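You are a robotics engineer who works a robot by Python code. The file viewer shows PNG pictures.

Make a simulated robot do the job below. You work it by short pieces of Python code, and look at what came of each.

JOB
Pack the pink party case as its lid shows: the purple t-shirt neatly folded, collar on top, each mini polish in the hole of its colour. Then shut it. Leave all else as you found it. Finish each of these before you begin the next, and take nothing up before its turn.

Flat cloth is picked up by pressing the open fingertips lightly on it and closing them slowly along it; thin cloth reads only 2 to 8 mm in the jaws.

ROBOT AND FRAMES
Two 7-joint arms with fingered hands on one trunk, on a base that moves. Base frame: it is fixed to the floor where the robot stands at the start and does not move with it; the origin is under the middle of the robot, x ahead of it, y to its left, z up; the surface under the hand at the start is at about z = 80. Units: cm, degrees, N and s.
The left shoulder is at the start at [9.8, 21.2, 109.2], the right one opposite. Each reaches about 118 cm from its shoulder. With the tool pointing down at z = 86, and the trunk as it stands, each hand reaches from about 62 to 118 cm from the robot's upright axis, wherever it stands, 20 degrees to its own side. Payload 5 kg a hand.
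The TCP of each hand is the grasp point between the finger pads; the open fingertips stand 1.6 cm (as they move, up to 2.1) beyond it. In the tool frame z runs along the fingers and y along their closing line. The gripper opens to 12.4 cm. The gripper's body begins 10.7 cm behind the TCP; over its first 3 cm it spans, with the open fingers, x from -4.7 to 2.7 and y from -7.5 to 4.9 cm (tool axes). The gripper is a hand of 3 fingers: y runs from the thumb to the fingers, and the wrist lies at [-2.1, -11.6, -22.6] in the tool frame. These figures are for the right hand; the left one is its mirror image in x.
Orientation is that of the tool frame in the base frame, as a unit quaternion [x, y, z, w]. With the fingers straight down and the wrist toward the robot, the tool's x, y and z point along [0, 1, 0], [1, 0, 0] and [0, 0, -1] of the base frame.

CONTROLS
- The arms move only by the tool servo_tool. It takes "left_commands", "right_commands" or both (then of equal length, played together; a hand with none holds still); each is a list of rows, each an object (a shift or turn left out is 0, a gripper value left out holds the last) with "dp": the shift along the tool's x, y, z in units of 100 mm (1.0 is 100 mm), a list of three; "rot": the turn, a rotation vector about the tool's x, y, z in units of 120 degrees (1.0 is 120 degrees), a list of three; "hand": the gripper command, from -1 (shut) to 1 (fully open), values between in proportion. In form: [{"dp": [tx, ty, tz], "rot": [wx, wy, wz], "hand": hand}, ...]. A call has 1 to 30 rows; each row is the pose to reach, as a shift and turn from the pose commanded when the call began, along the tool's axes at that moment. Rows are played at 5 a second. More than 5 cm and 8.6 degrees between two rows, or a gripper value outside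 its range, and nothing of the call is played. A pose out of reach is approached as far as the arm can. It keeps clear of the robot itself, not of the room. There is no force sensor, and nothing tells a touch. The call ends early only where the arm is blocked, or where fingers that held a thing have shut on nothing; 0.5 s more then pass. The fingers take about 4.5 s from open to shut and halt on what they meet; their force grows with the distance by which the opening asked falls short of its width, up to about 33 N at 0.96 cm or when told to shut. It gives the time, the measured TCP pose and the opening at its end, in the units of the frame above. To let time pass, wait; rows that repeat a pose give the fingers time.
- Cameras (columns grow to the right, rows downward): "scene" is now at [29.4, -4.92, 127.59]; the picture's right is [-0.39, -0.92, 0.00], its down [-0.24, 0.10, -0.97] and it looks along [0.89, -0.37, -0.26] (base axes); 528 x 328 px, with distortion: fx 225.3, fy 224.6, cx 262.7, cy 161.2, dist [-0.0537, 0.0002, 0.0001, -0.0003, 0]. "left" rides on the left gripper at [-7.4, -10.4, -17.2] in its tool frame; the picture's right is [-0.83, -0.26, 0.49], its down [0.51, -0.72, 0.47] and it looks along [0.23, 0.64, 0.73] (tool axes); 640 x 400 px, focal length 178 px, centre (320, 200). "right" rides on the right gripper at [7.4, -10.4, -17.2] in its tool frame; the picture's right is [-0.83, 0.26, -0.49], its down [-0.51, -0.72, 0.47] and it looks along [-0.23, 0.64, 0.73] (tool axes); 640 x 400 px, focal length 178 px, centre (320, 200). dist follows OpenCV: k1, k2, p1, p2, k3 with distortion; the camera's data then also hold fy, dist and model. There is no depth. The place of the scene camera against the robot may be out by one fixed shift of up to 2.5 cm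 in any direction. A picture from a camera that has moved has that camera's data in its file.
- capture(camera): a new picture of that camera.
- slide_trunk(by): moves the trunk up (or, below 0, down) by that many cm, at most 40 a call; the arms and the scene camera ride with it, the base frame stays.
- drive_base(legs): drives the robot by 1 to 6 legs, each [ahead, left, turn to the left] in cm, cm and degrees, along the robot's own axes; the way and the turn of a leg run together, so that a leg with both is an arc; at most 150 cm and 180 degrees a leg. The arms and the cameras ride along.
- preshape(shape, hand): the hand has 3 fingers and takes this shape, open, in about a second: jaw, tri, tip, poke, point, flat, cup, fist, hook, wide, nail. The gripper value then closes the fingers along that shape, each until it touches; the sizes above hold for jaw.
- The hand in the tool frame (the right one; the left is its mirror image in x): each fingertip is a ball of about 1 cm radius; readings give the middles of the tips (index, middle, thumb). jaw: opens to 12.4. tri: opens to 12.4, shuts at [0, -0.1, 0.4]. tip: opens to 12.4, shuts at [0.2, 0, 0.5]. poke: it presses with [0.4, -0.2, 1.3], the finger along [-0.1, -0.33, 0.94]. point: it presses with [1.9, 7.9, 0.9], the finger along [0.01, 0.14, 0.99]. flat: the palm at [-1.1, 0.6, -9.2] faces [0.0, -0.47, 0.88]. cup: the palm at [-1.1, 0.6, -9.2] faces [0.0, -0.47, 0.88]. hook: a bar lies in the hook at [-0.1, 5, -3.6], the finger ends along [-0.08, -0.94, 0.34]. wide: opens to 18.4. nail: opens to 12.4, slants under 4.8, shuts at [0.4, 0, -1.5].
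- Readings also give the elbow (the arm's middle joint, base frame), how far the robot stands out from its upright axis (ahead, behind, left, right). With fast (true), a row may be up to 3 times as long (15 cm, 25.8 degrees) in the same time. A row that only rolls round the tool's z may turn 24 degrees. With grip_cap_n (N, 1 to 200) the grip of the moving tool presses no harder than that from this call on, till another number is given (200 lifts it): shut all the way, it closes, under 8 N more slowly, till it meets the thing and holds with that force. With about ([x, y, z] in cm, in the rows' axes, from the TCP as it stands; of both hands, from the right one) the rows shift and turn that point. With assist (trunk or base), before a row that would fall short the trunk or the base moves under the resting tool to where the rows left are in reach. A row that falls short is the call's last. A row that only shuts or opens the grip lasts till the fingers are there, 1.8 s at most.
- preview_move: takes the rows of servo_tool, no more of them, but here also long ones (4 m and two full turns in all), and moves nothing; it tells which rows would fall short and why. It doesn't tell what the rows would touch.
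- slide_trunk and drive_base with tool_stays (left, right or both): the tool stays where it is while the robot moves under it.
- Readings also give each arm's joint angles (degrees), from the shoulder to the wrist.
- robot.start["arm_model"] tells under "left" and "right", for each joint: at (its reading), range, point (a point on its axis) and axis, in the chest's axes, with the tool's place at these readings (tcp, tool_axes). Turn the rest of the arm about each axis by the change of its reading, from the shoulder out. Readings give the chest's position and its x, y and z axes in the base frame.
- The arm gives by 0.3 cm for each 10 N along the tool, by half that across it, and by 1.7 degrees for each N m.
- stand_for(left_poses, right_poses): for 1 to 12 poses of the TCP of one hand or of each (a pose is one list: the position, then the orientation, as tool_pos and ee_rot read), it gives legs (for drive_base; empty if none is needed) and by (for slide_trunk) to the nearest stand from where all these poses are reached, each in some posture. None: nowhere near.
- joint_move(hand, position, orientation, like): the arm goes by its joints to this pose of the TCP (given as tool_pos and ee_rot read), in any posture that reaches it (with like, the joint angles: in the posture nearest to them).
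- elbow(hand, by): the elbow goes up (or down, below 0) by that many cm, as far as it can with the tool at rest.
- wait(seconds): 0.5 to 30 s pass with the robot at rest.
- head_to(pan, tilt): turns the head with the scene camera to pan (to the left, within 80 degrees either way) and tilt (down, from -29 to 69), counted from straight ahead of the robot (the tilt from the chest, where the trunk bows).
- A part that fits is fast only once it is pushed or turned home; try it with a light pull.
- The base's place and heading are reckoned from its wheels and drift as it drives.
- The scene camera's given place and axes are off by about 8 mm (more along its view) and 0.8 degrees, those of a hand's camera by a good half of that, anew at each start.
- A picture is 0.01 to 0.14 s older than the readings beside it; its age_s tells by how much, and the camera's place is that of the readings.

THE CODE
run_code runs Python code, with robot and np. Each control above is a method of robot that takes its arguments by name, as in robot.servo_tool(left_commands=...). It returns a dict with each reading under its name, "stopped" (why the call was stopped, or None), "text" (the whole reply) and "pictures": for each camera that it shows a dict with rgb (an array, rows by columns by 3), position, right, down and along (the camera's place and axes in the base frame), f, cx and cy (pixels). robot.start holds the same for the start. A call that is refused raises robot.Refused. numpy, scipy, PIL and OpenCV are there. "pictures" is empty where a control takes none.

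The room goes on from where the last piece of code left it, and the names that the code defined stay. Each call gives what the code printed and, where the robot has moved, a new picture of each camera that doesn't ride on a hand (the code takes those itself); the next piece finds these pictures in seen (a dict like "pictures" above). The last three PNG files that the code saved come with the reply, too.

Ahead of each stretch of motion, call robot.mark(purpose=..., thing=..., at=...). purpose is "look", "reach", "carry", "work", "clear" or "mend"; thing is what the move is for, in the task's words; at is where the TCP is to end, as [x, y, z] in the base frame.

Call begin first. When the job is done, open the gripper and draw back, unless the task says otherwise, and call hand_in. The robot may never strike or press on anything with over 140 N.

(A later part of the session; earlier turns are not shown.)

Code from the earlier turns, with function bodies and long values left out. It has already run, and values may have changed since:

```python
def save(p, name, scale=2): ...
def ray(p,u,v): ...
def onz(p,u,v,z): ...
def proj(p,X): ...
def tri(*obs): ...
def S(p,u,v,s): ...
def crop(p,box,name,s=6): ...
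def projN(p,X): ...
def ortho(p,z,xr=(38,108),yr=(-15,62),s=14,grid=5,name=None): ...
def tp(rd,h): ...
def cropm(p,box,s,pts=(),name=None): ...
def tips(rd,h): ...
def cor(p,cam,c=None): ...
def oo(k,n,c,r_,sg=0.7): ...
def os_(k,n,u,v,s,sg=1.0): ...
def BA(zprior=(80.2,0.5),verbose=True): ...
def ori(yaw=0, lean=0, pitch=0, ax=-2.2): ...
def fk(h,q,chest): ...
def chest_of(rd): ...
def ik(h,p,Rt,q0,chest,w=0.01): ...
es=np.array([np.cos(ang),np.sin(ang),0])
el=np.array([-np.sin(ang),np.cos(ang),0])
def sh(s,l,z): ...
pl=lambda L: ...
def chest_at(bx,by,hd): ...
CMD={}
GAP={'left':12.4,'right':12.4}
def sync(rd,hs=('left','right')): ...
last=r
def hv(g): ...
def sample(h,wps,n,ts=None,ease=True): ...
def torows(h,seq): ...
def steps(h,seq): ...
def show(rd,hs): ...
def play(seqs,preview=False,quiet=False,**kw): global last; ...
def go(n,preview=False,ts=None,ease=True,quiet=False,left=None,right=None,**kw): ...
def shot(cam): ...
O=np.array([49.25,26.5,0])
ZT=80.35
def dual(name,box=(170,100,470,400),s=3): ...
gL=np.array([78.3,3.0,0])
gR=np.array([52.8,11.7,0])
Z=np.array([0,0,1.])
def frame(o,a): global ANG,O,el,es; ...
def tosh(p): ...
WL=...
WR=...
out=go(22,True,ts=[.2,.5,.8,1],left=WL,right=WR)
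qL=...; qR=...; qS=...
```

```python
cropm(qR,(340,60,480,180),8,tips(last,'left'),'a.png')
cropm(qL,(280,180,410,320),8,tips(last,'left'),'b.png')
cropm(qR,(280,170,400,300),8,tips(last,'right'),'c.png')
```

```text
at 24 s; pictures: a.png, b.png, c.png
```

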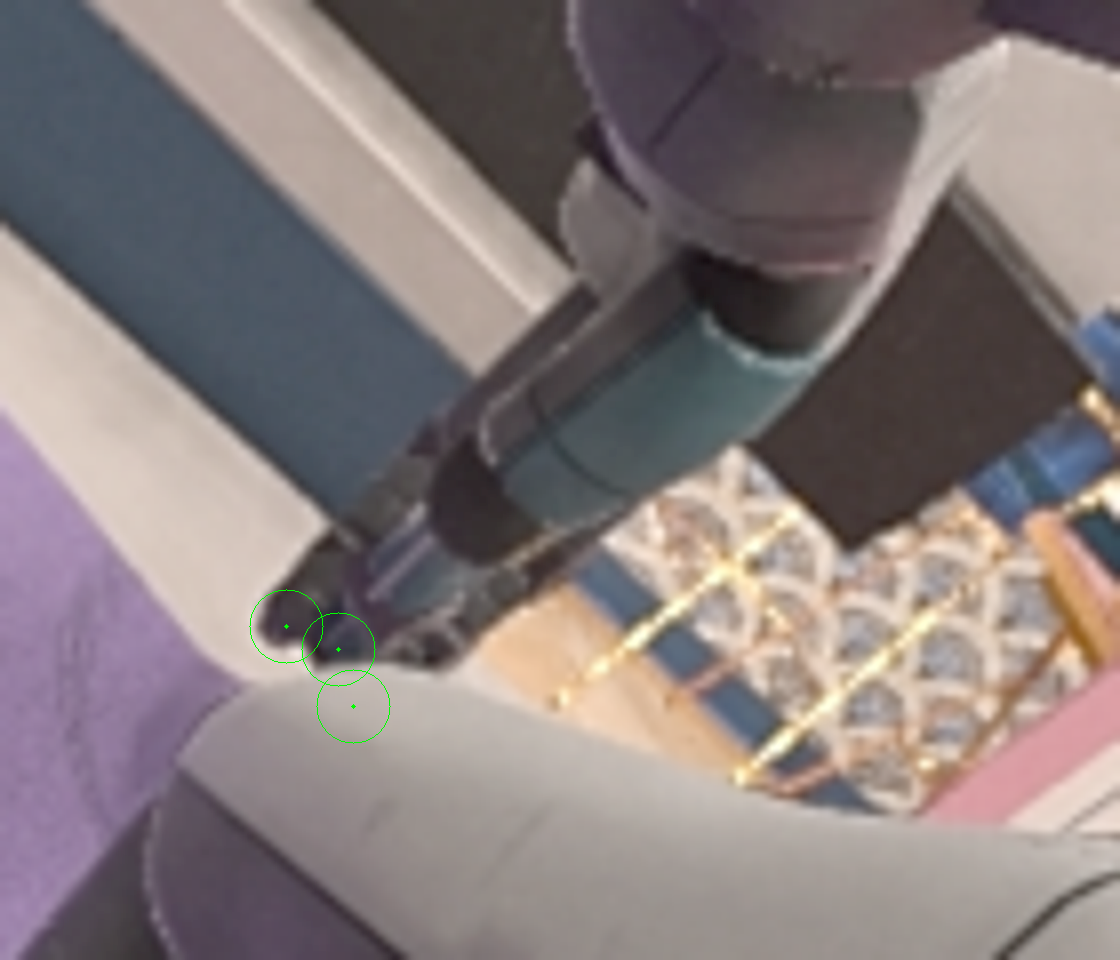

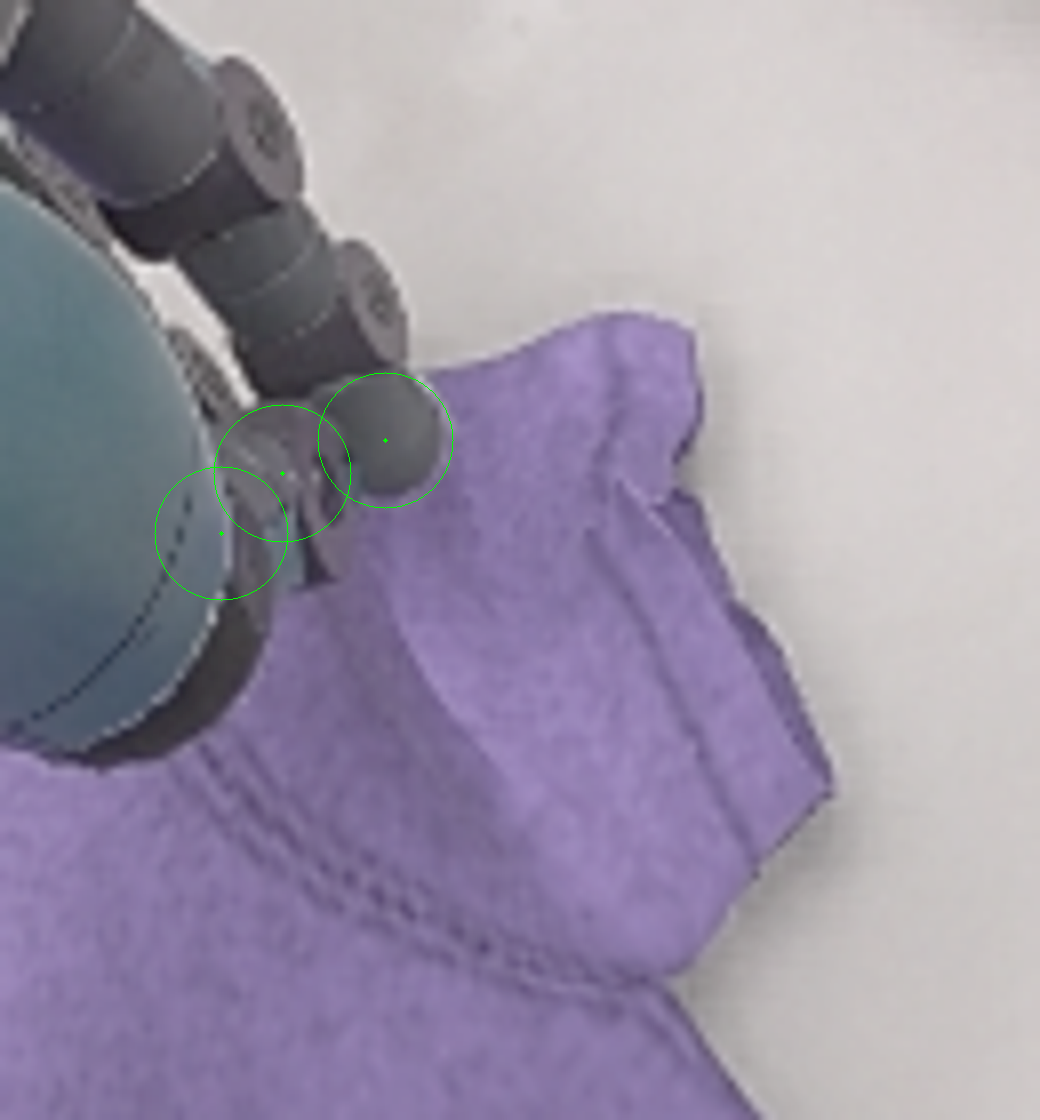

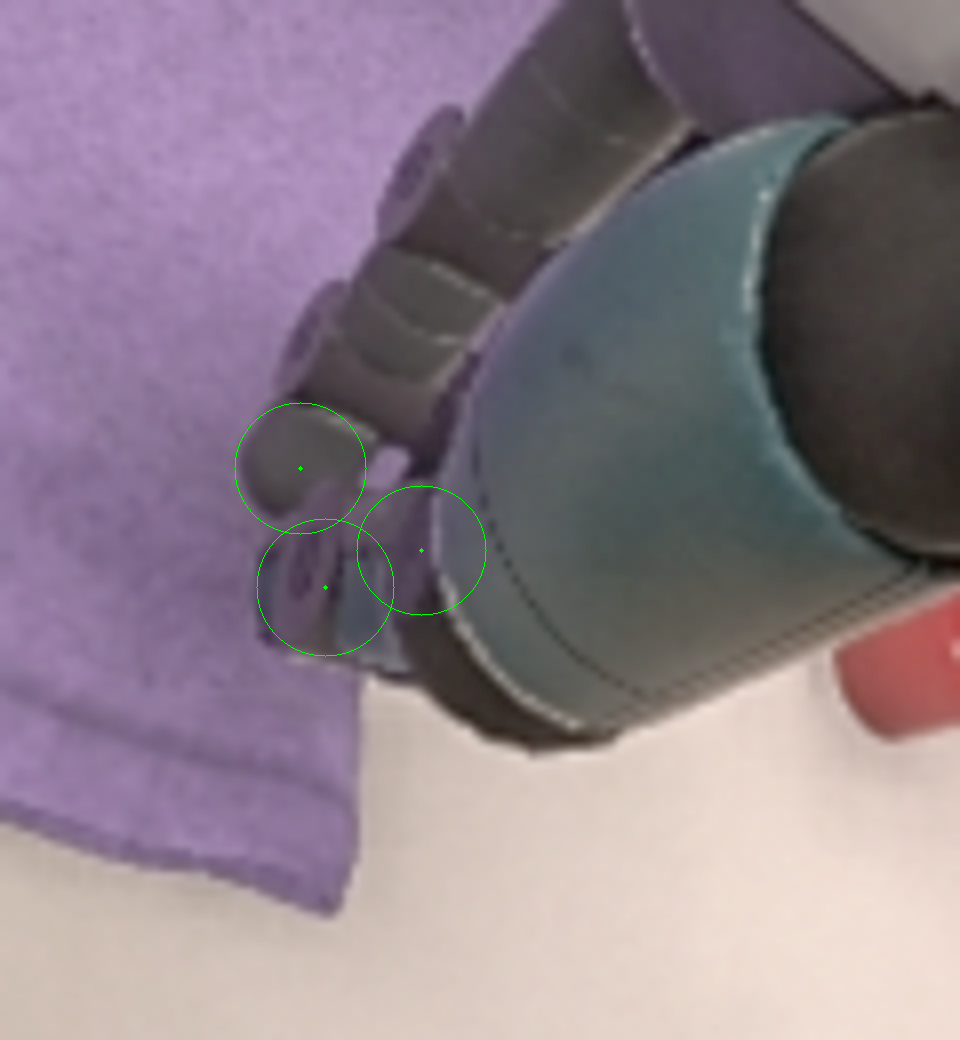

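```python
GAP.update(left=0,right=0)
gL=np.array([77.6,4.0,0]); gR=np.array([53.7,12.0,0])
robot.mark(purpose="mend", thing="purple t-shirt", at=[77.6,4.0,81.1])
go(14,ease=False,ts=[.8,.92,1],left=[(gL+84*Z,ori(-26),6.5),(gL+82*Z,ori(-26),6.5),(gL+81.05*Z,)],right=[(gR+83.5*Z,ori(-4),6.5),(gR+82.4*Z,ori(-4),6.5),(gR+81.75*Z,)])
qL,_=shot('left'); qR,_=shot('right'); dual('a.png',box=(230,140,420,330),s=5)
```

```text
t 26.9
left pos [77.58  3.95 81.2 ] err [-0.02 -0.05  0.15] rerr [ 0.1 -0.1  0. ] gap 6.46 tips [[-0.92, 4.22, 0.46], [1.6, 4.17, 0.49], [0.2, -4.28, 0.29]] q [100.0, 4.5, -98.0, 69.2, 46.5, -54.6, 61.7] elb [52.59, 50.91, 114.6]
right pos [53.64 11.92 81.88] err [-0.06 -0.08  0.13] rerr [-0.2  0.   0. ] gap 6.22 tips [[0.82, 4.2, 0.42], [-1.63, 4.2, 0.55], [-0.02, -4.3, 0.36]] q [46.0, 48.2, -43.5, 128.9, 20.8, -81.3, 54.1] elb [12.61, -21.59, 96.59]
at 27 s; pictures: scene, a.png
```

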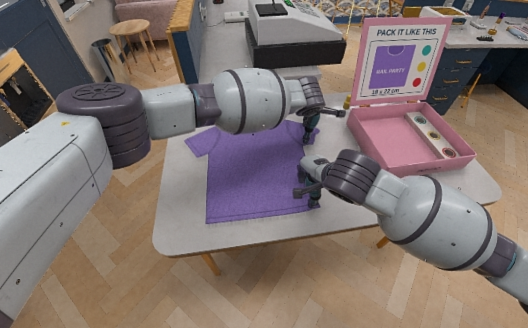

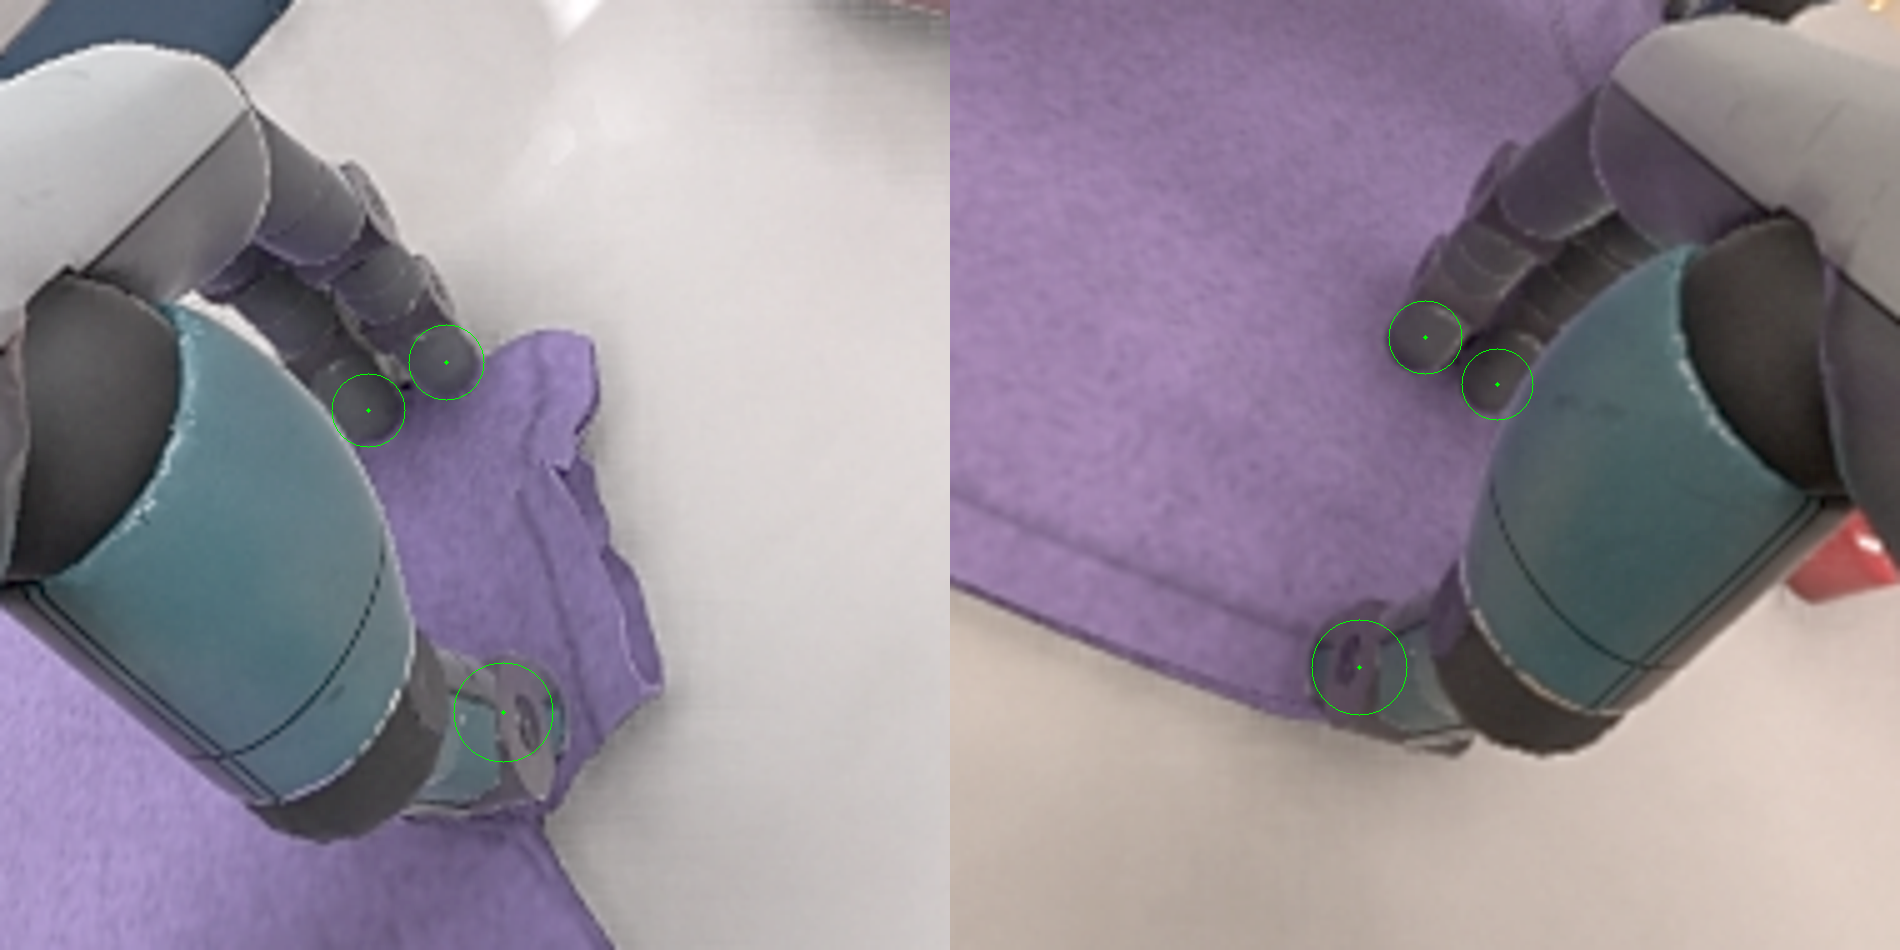

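```python
go(10,ease=False,left=[(gL+81.0*Z,None,1.8)],right=[(gR+81.7*Z,None,1.8)])
qL,_=shot('left'); qR,_=shot('right'); dual('a.png',box=(250,160,400,310),s=6)
cropm(qR,(320,80,460,200),8,(),'b.png')
```

```text
t 30.6
left pos [77.56  3.95 81.15] err [-0.04 -0.05  0.15] rerr [ 0.1 -0.1  0. ] gap 1.43 tips [[-0.9, 1.15, 0.42], [1.47, 1.62, 0.39], [-0.09, -0.97, 0.05]] q [99.9, 4.6, -98.0, 69.4, 46.2, -54.6, 61.9] elb [52.6, 50.99, 114.58]
right pos [53.7  11.92 81.79] err [ 0.   -0.08  0.09] rerr [-0.2  0.   0. ] gap 1.43 tips [[0.86, 1.48, 0.38], [-1.63, 1.55, 0.45], [0.04, -1.29, 0.24]] q [46.0, 48.2, -43.5, 128.8, 20.8, -81.2, 54.0] elb [12.61, -21.59, 96.59]
at 31 s; pictures: scene, a.png, b.png
```

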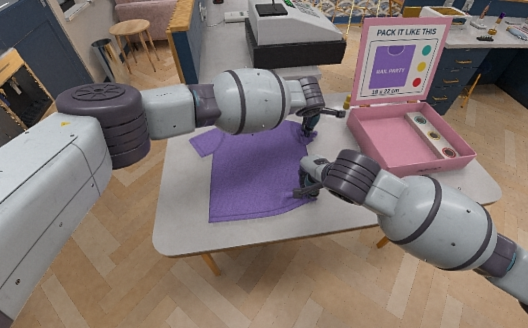

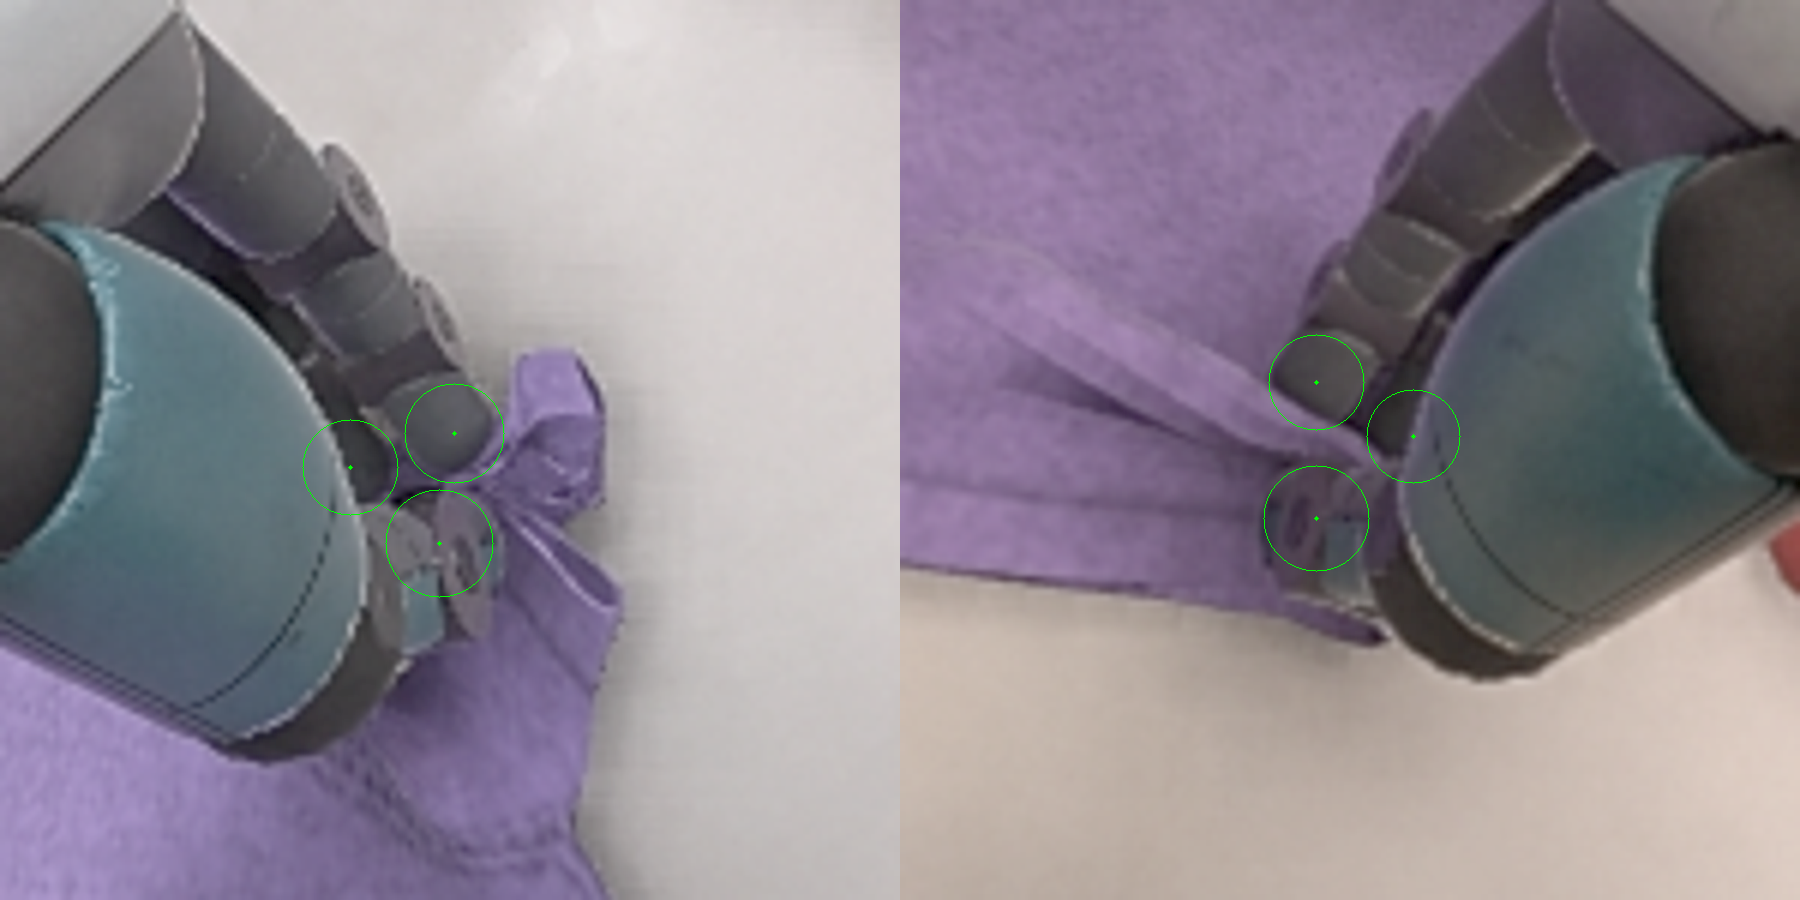

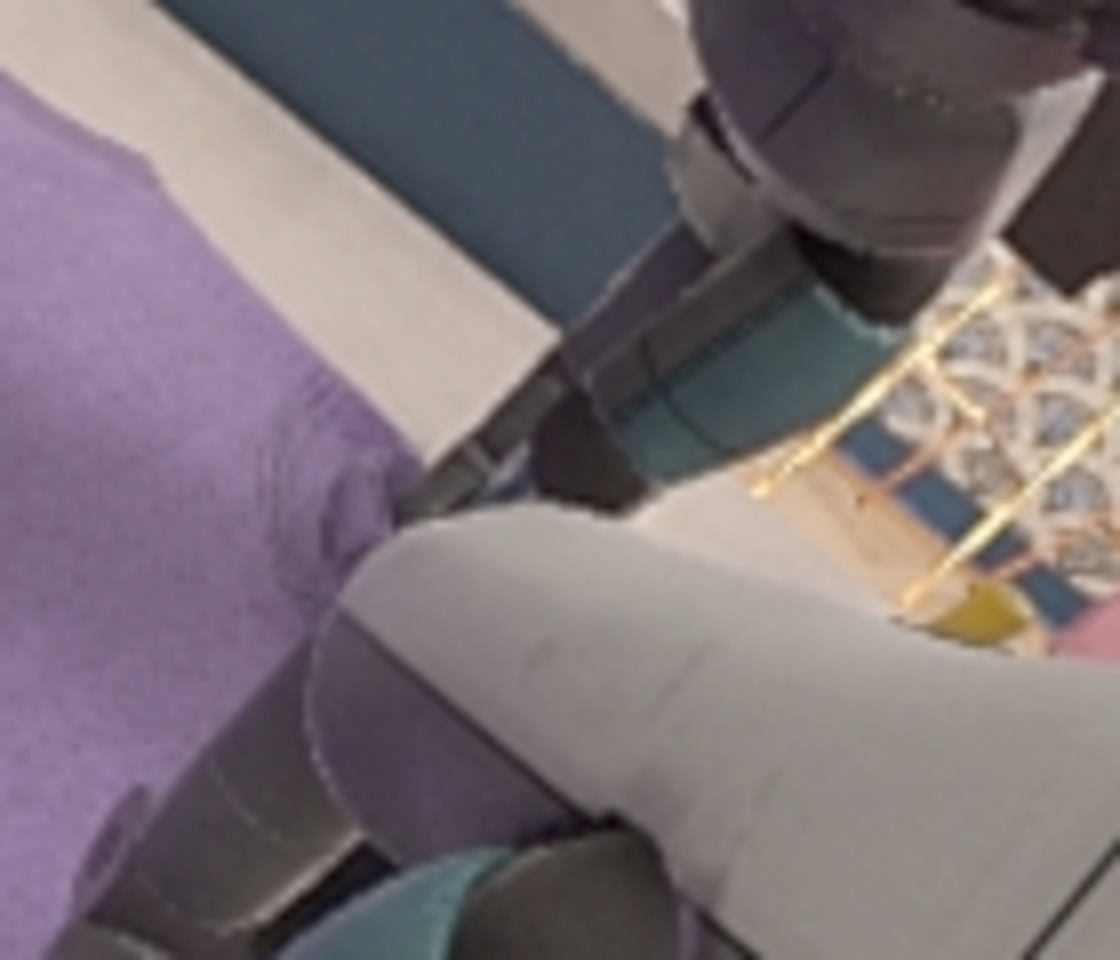

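```python
go(3,ease=False,ts=[.5,1],left=[(gL+81.05*Z,None,0),(gL+81.05*Z,None,0)],right=[(gR+81.7*Z,None,0),(gR+81.7*Z,None,0)],grip_cap_n=8)
qS,_=shot('scene'); ortho(qS,ZT,yr=(-10,62),name='b.png')
go(5,left=[(gL+[0,0.8,83.6],)],right=[(gR+[0,0.6,83.8],)])
qL,_=shot('left'); qR,_=shot('right'); dual('a.png',box=(250,160,400,310),s=6)
```

```text
t 32.0
left pos [77.58  3.95 81.16] err [-0.02 -0.05  0.11] rerr [ 0.1 -0.1  0. ] gap 1.19 tips [[-0.87, 1.02, 0.29], [1.51, 1.3, 0.35], [0.03, -1.01, 0.15]] q [100.0, 4.6, -98.0, 69.3, 46.3, -54.6, 61.8] elb [52.6, 50.9, 114.61]
right pos [53.71 11.92 81.79] err [ 0.01 -0.08  0.09] rerr [-0.2  0.   0. ] gap 1.16 tips [[0.81, 1.3, 0.44], [-1.6, 1.29, 0.37], [0.13, -0.97, 0.2]] q [46.0, 48.2, -43.5, 128.8, 20.8, -81.2, 54.1] elb [12.61, -21.59, 96.59]
t 34.2
left pos [77.65  4.7  83.61] err [ 0.05 -0.1   0.01] rerr [ 0.1 -0.1  0. ] gap 1.19 tips [[-0.87, 1.02, 0.29], [1.47, 1.24, 0.32], [0.02, -0.91, 0.11]] q [101.2, 6.1, -96.8, 72.1, 47.0, -56.4, 61.4] elb [53.0, 52.21, 115.68]
right pos [53.75 12.53 83.81] err [ 0.05 -0.07  0.01] rerr [-0.2  0.   0. ] gap 1.09 tips [[0.81, 1.3, 0.44], [-1.65, 1.18, 0.34], [0.13, -0.94, 0.09]] q [47.5, 47.4, -42.9, 130.2, 22.0, -84.2, 53.9] elb [13.59, -21.29, 96.6]
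at 34 s; pictures: scene, b.png, a.png
```

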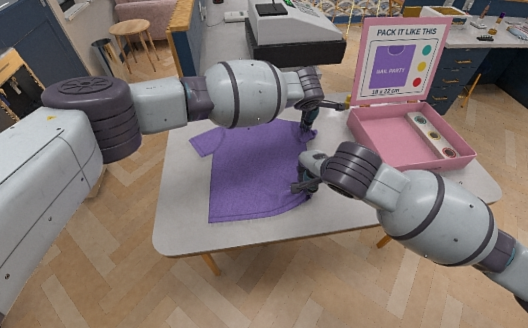

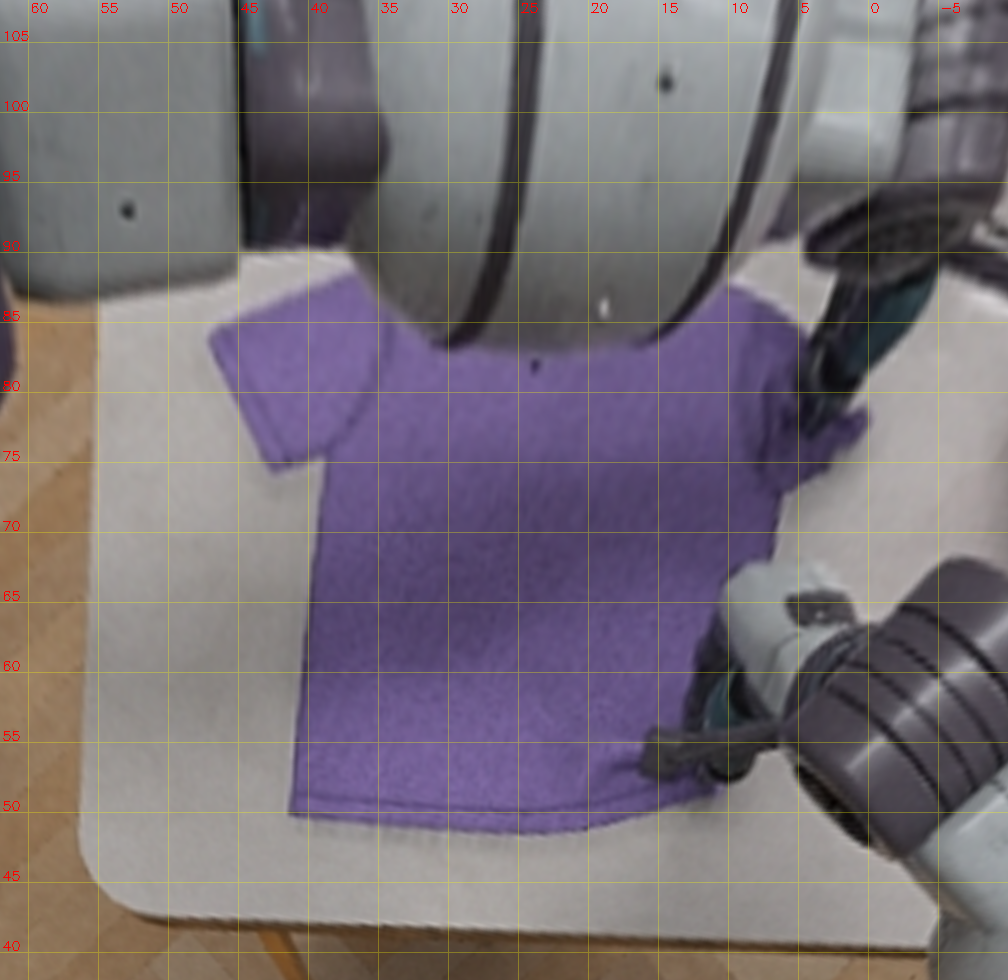

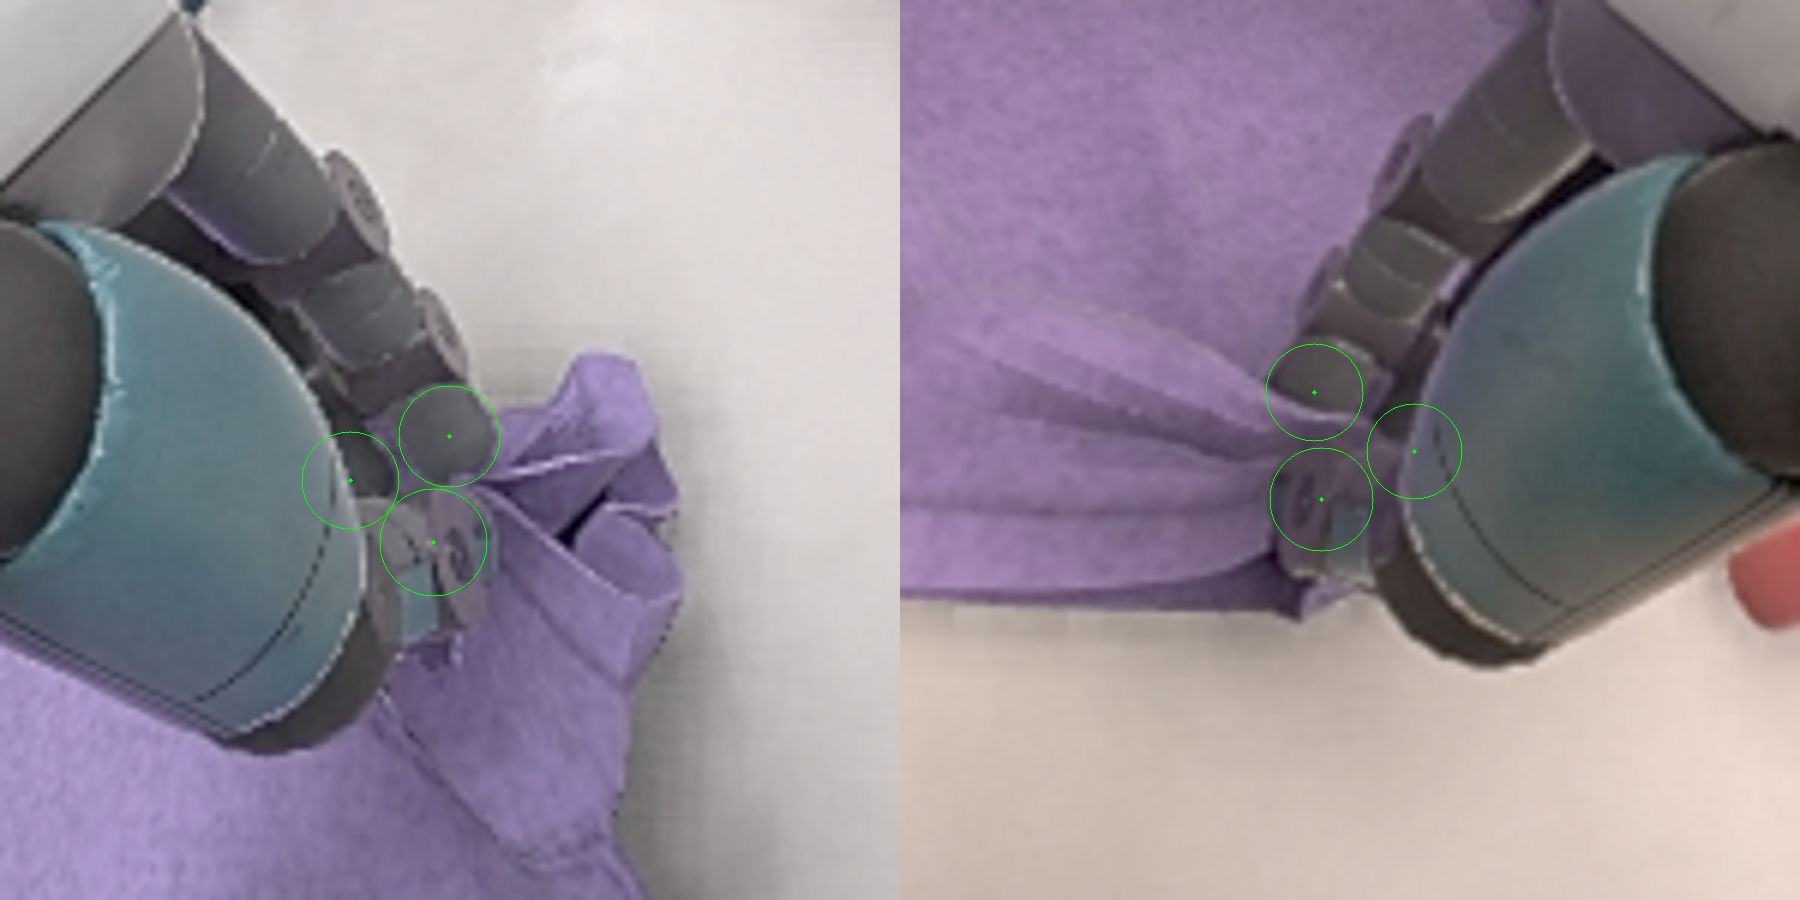

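```python
frame((48.2,24.9),-5.8)
print(tosh(CMD['left'][0]),tosh(CMD['right'][0]))
WL=[(sh(31.2,-14.5,87),ori(-20,5)),(sh(30.8,-9,89.5),ori(-6,16)),(sh(30.5,-2.5,88.5),ori(8,30)),(sh(30.3,1.5,86),ori(14,38))]
WR=[(sh(6.4,-10.3,85.6),ori(-4,4)),(sh(5.8,-8,86.6),ori(-5,12)),(sh(5.2,-5,86.2),ori(-5,21)),(sh(4.8,-3,85.0),ori(-5,27))]
out=go(24,True,ts=[.2,.47,.78,1],left=WL,right=WR)
def look3(yr=(-10,62),xr=(38,108)):
    global qS,qL,qR
    qS,pS=shot('scene'); qL,pL=shot('left'); qR,pR=shot('right')
    ortho(qS,ZT+.3,xr=xr,yr=yr,name='a.png'); save(pL,'b.png'); save(pR,'c.png')
if 'every row' in out['text']:
    robot.mark(purpose="work", thing="purple t-shirt", at=list(map(float,WL[-1][0])))
    go(24,ts=[.2,.47,.78,1],left=WL,right=WR)
    look3()
```

```text
[ 31.3 -17. ] [  6.7 -11.7]
{'left': array([1.2, 3.4]), 'right': array([0.5, 1.5])}
every row is in reach
left fingertips at the last pose, as now bent (base frame): [[79.7, 22.6, 86.1], [79.4, 24.5, 84.6], [77.6, 23.1, 86.1]]
right fingertips at the last pose, as now bent (base frame): [[54.0, 21.8, 84.3], [53.7, 19.7, 85.4], [51.8, 21.5, 84.8]]
t 39.6
left pos [78.49 23.3  86.01] err [-0.01 -0.03  0.01] rerr [ 0.1 -0.1  0.2] gap 0.85 tips [[-0.89, 0.95, 0.23], [1.46, 1.05, 0.23], [-0.07, -0.94, 0.18]] q [89.0, 34.4, -82.1, 95.0, 40.2, -50.8, 104.4] elb [46.7, 75.59, 109.5]
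right pos [52.68 21.33 84.97] err [ 0.01 -0.1  -0.03] rerr [-0.1 -0.2  0.2] gap 1.09 tips [[0.81, 1.3, 0.44], [-1.52, 1.33, 0.35], [0.13, -0.94, 0.09]] q [77.0, 32.8, -81.8, 126.7, 12.5, -115.0, 65.0] elb [32.7, -12.69, 101.68]
at 40 s; pictures: scene, a.png, b.png, c.png
```

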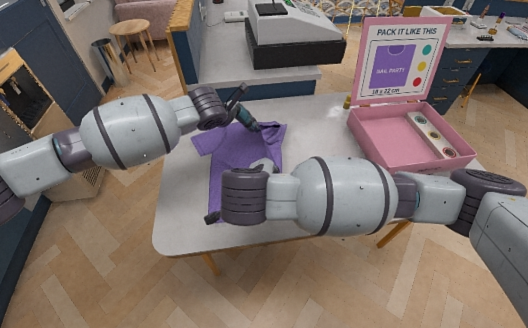

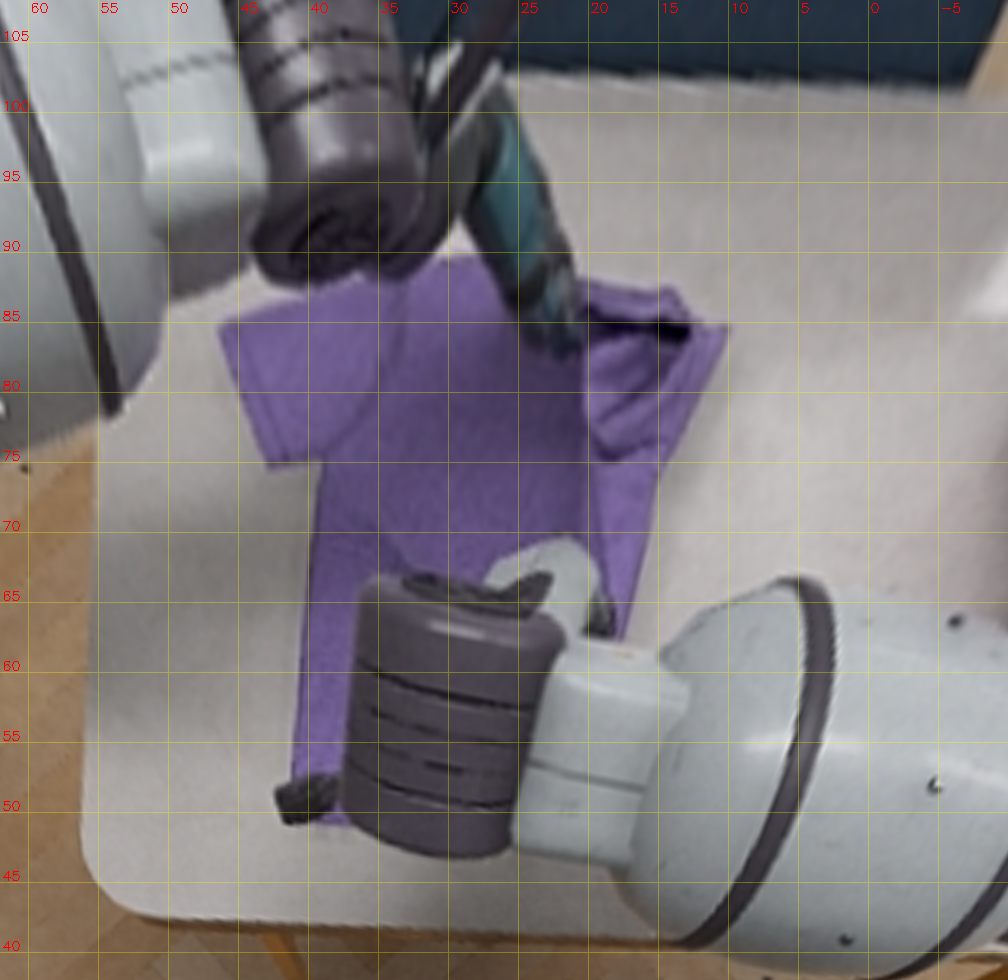

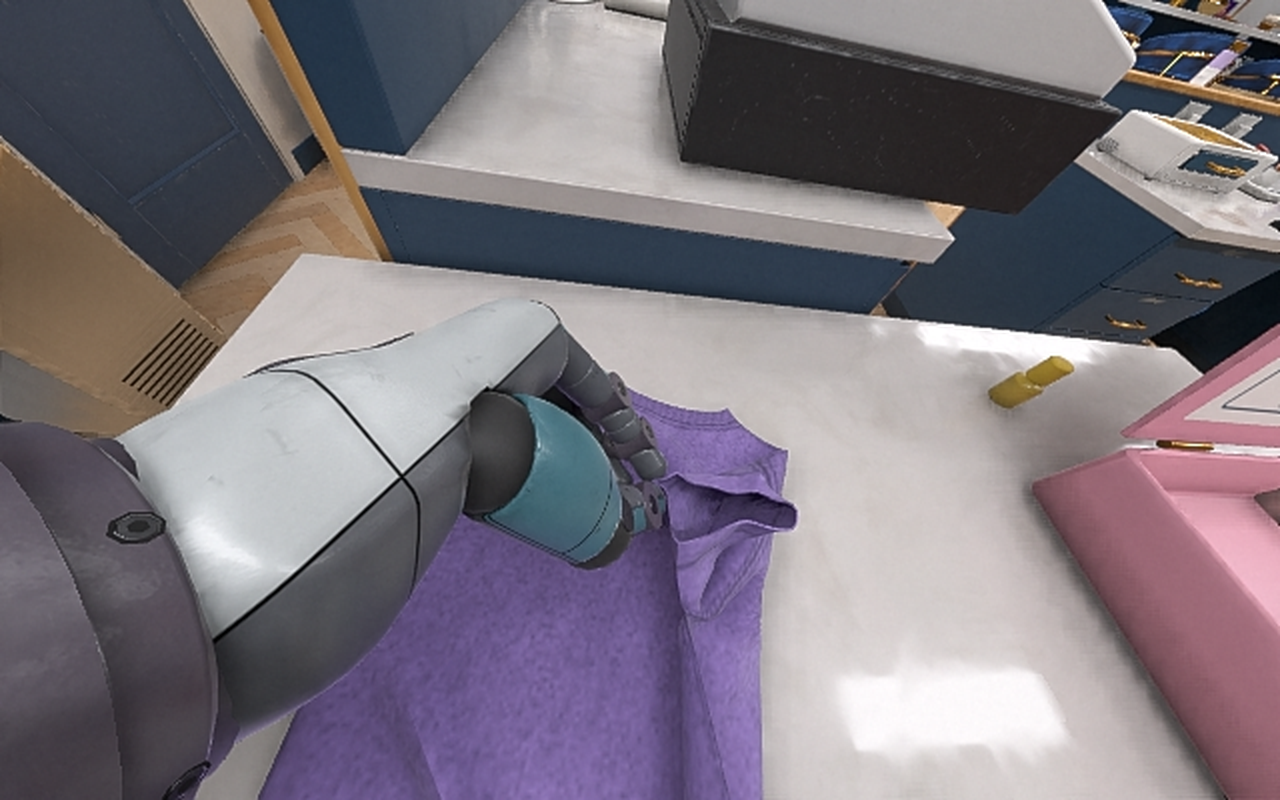

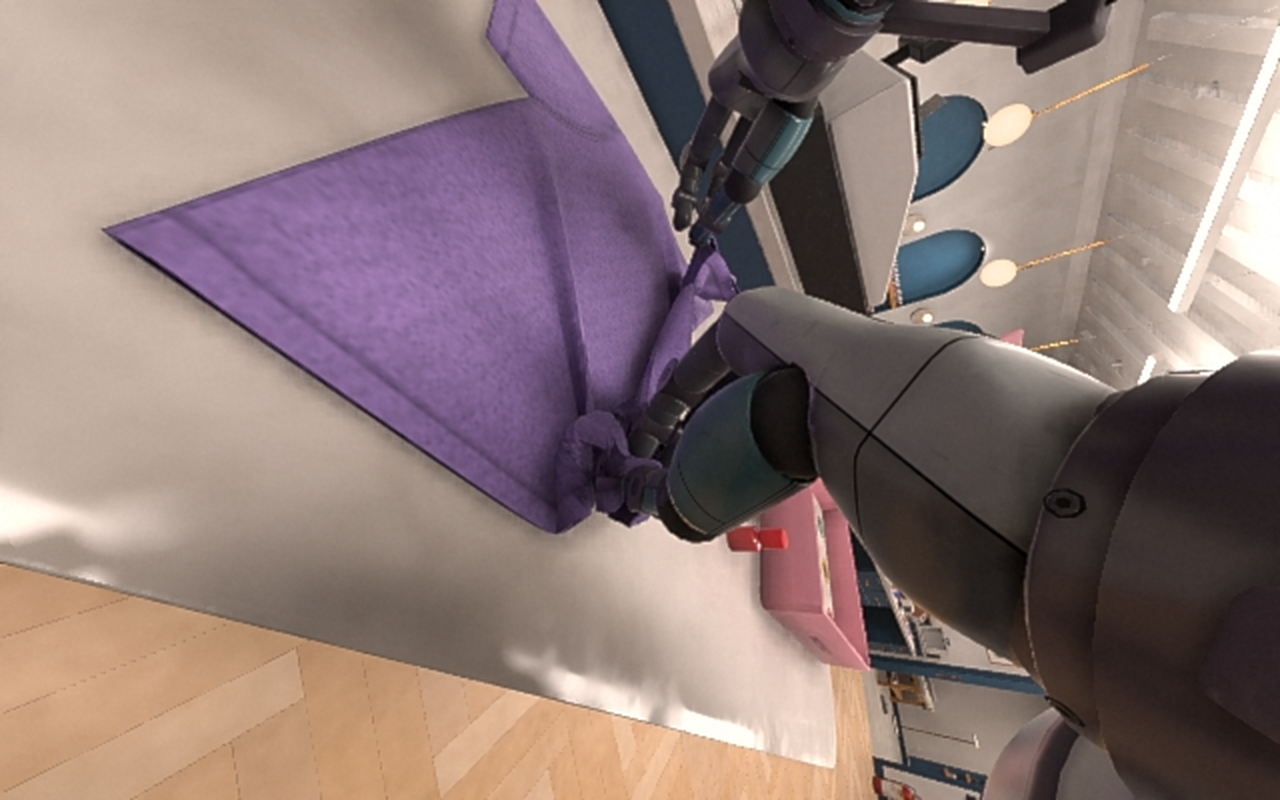

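```python
cropm(qR,(240,170,380,300),8,tips(last,'right'),'a.png')
ortho(qL,80.5,xr=(55,100),yr=(0,50),s=20,name='b.png')
ortho(qR,80.5,xr=(42,87),yr=(0,50),s=20,name='c.png')
```

```text
at 40 s; pictures: a.png, b.png, c.png
```

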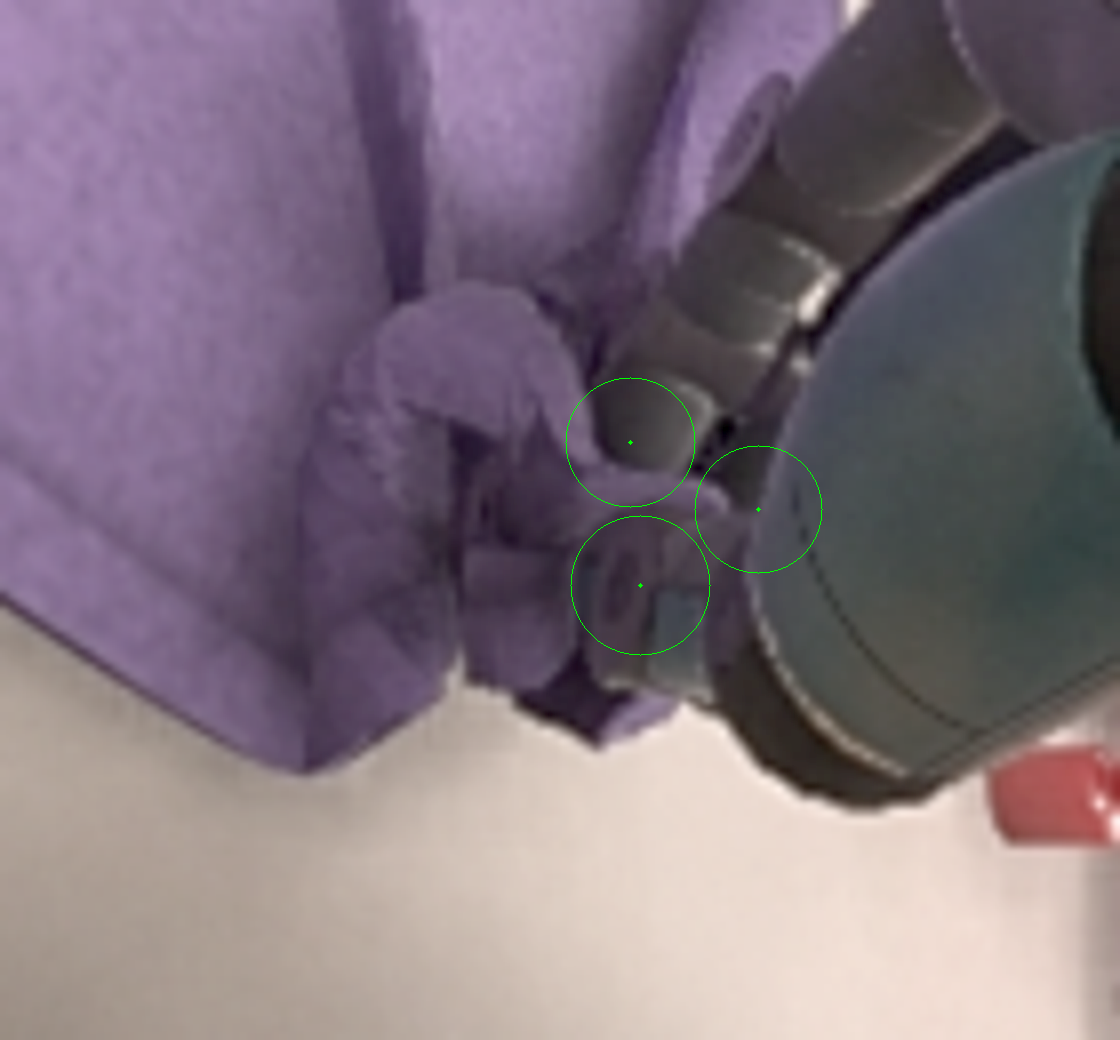

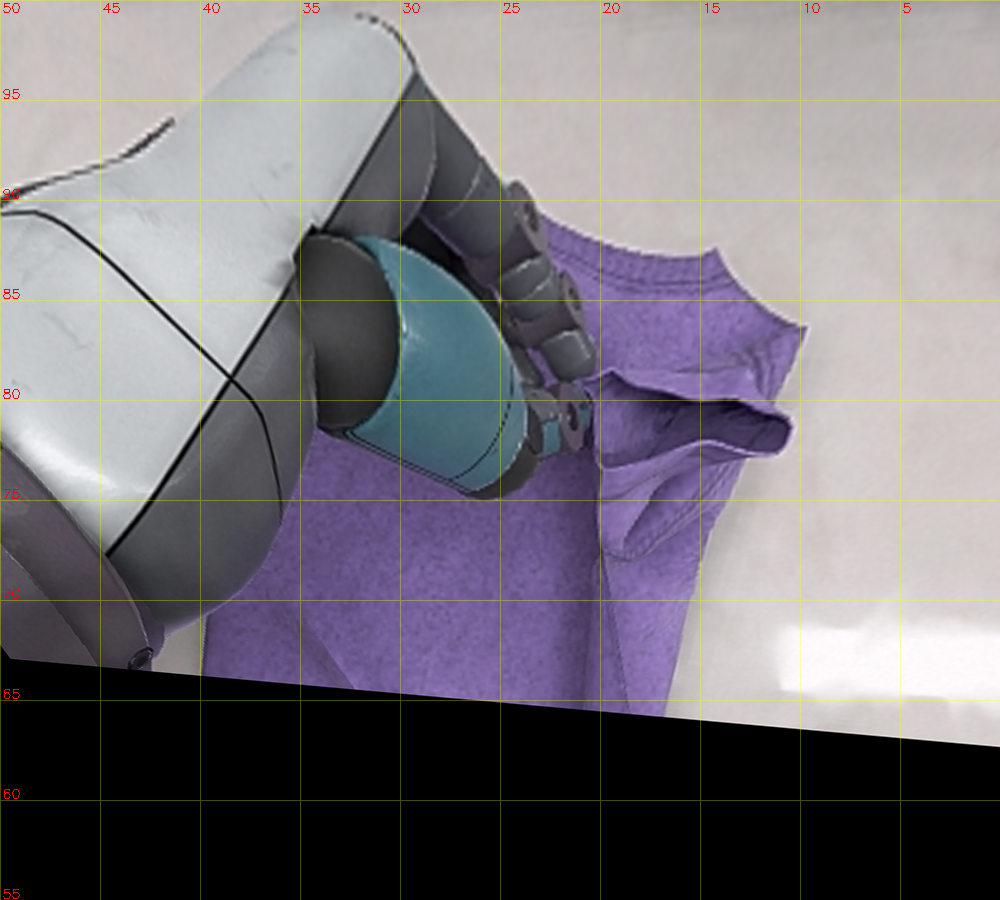

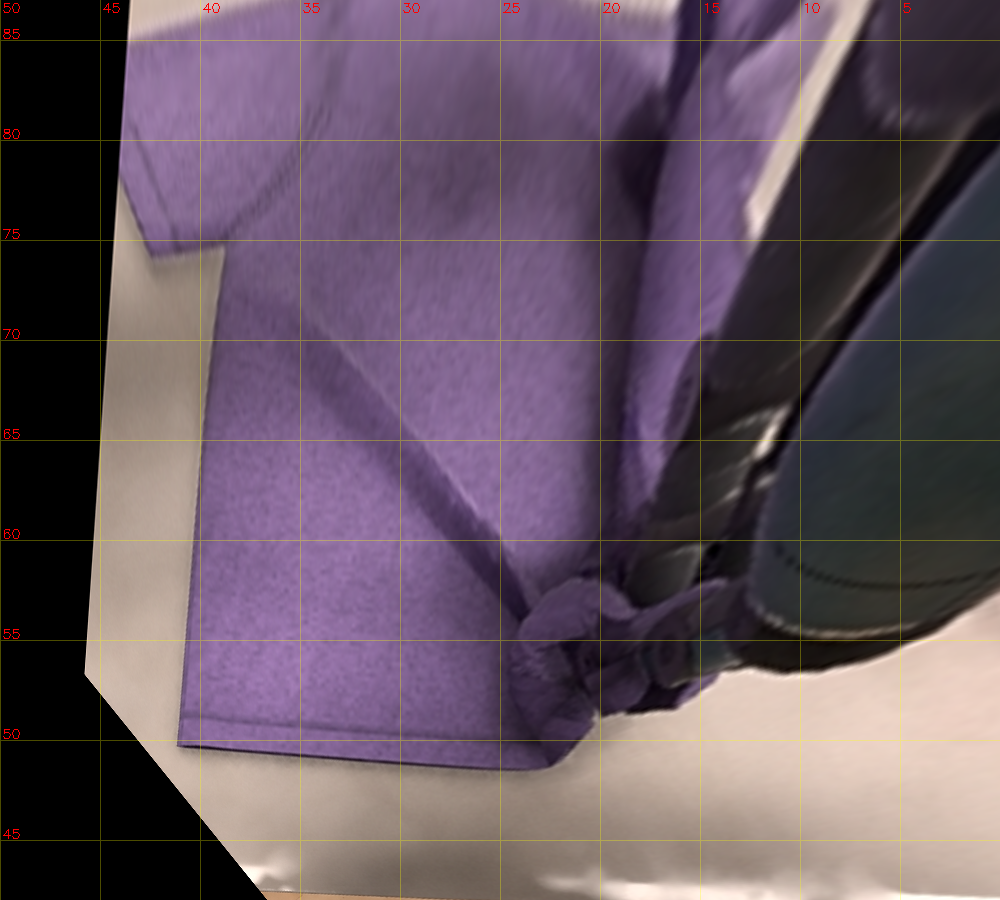

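```python
WLb=[WL[2],WL[1],WL[0],(gL+[0.3,0.8,83.6],ori(-26)),(gL+[0.5,0,81.6],ori(-26))]
WRb=[(sh(5.2,-5.5,87.2),ori(-5,20)),(sh(5.8,-9,87.6),ori(-5,10)),(sh(6.4,-11,86),ori(-4,3)),(gR+[0,0.4,83.8],ori(-4)),(gR+[0,0,82.2],ori(-4))]
robot.mark(purpose="mend", thing="purple t-shirt", at=list(map(float,WLb[-1][0])))
go(24,ts=[.17,.42,.67,.86,1],left=WLb,right=WRb)
look3()
```

```text
t 44.9
left pos [78.12  3.93 81.63] err [ 0.02 -0.07  0.03] rerr [ 0.1  0.1 -0.1] gap 0.85 tips [[-0.89, 0.95, 0.23], [1.46, 1.05, 0.23], [-0.02, -0.97, 0.05]] q [100.6, 4.4, -98.0, 68.7, 47.4, -54.3, 61.0] elb [52.7, 50.81, 115.0]
right pos [53.74 11.92 82.22] err [ 0.04 -0.08  0.02] rerr [-0.1 -0.2  0.2] gap 1.09 tips [[0.81, 1.3, 0.44], [-1.59, 1.22, 0.39], [0.13, -0.94, 0.09]] q [65.6, 56.7, -67.0, 129.3, 24.0, -75.4, 68.6] elb [17.51, -26.3, 106.01]
at 45 s; pictures: scene, a.png, b.png, c.png
```

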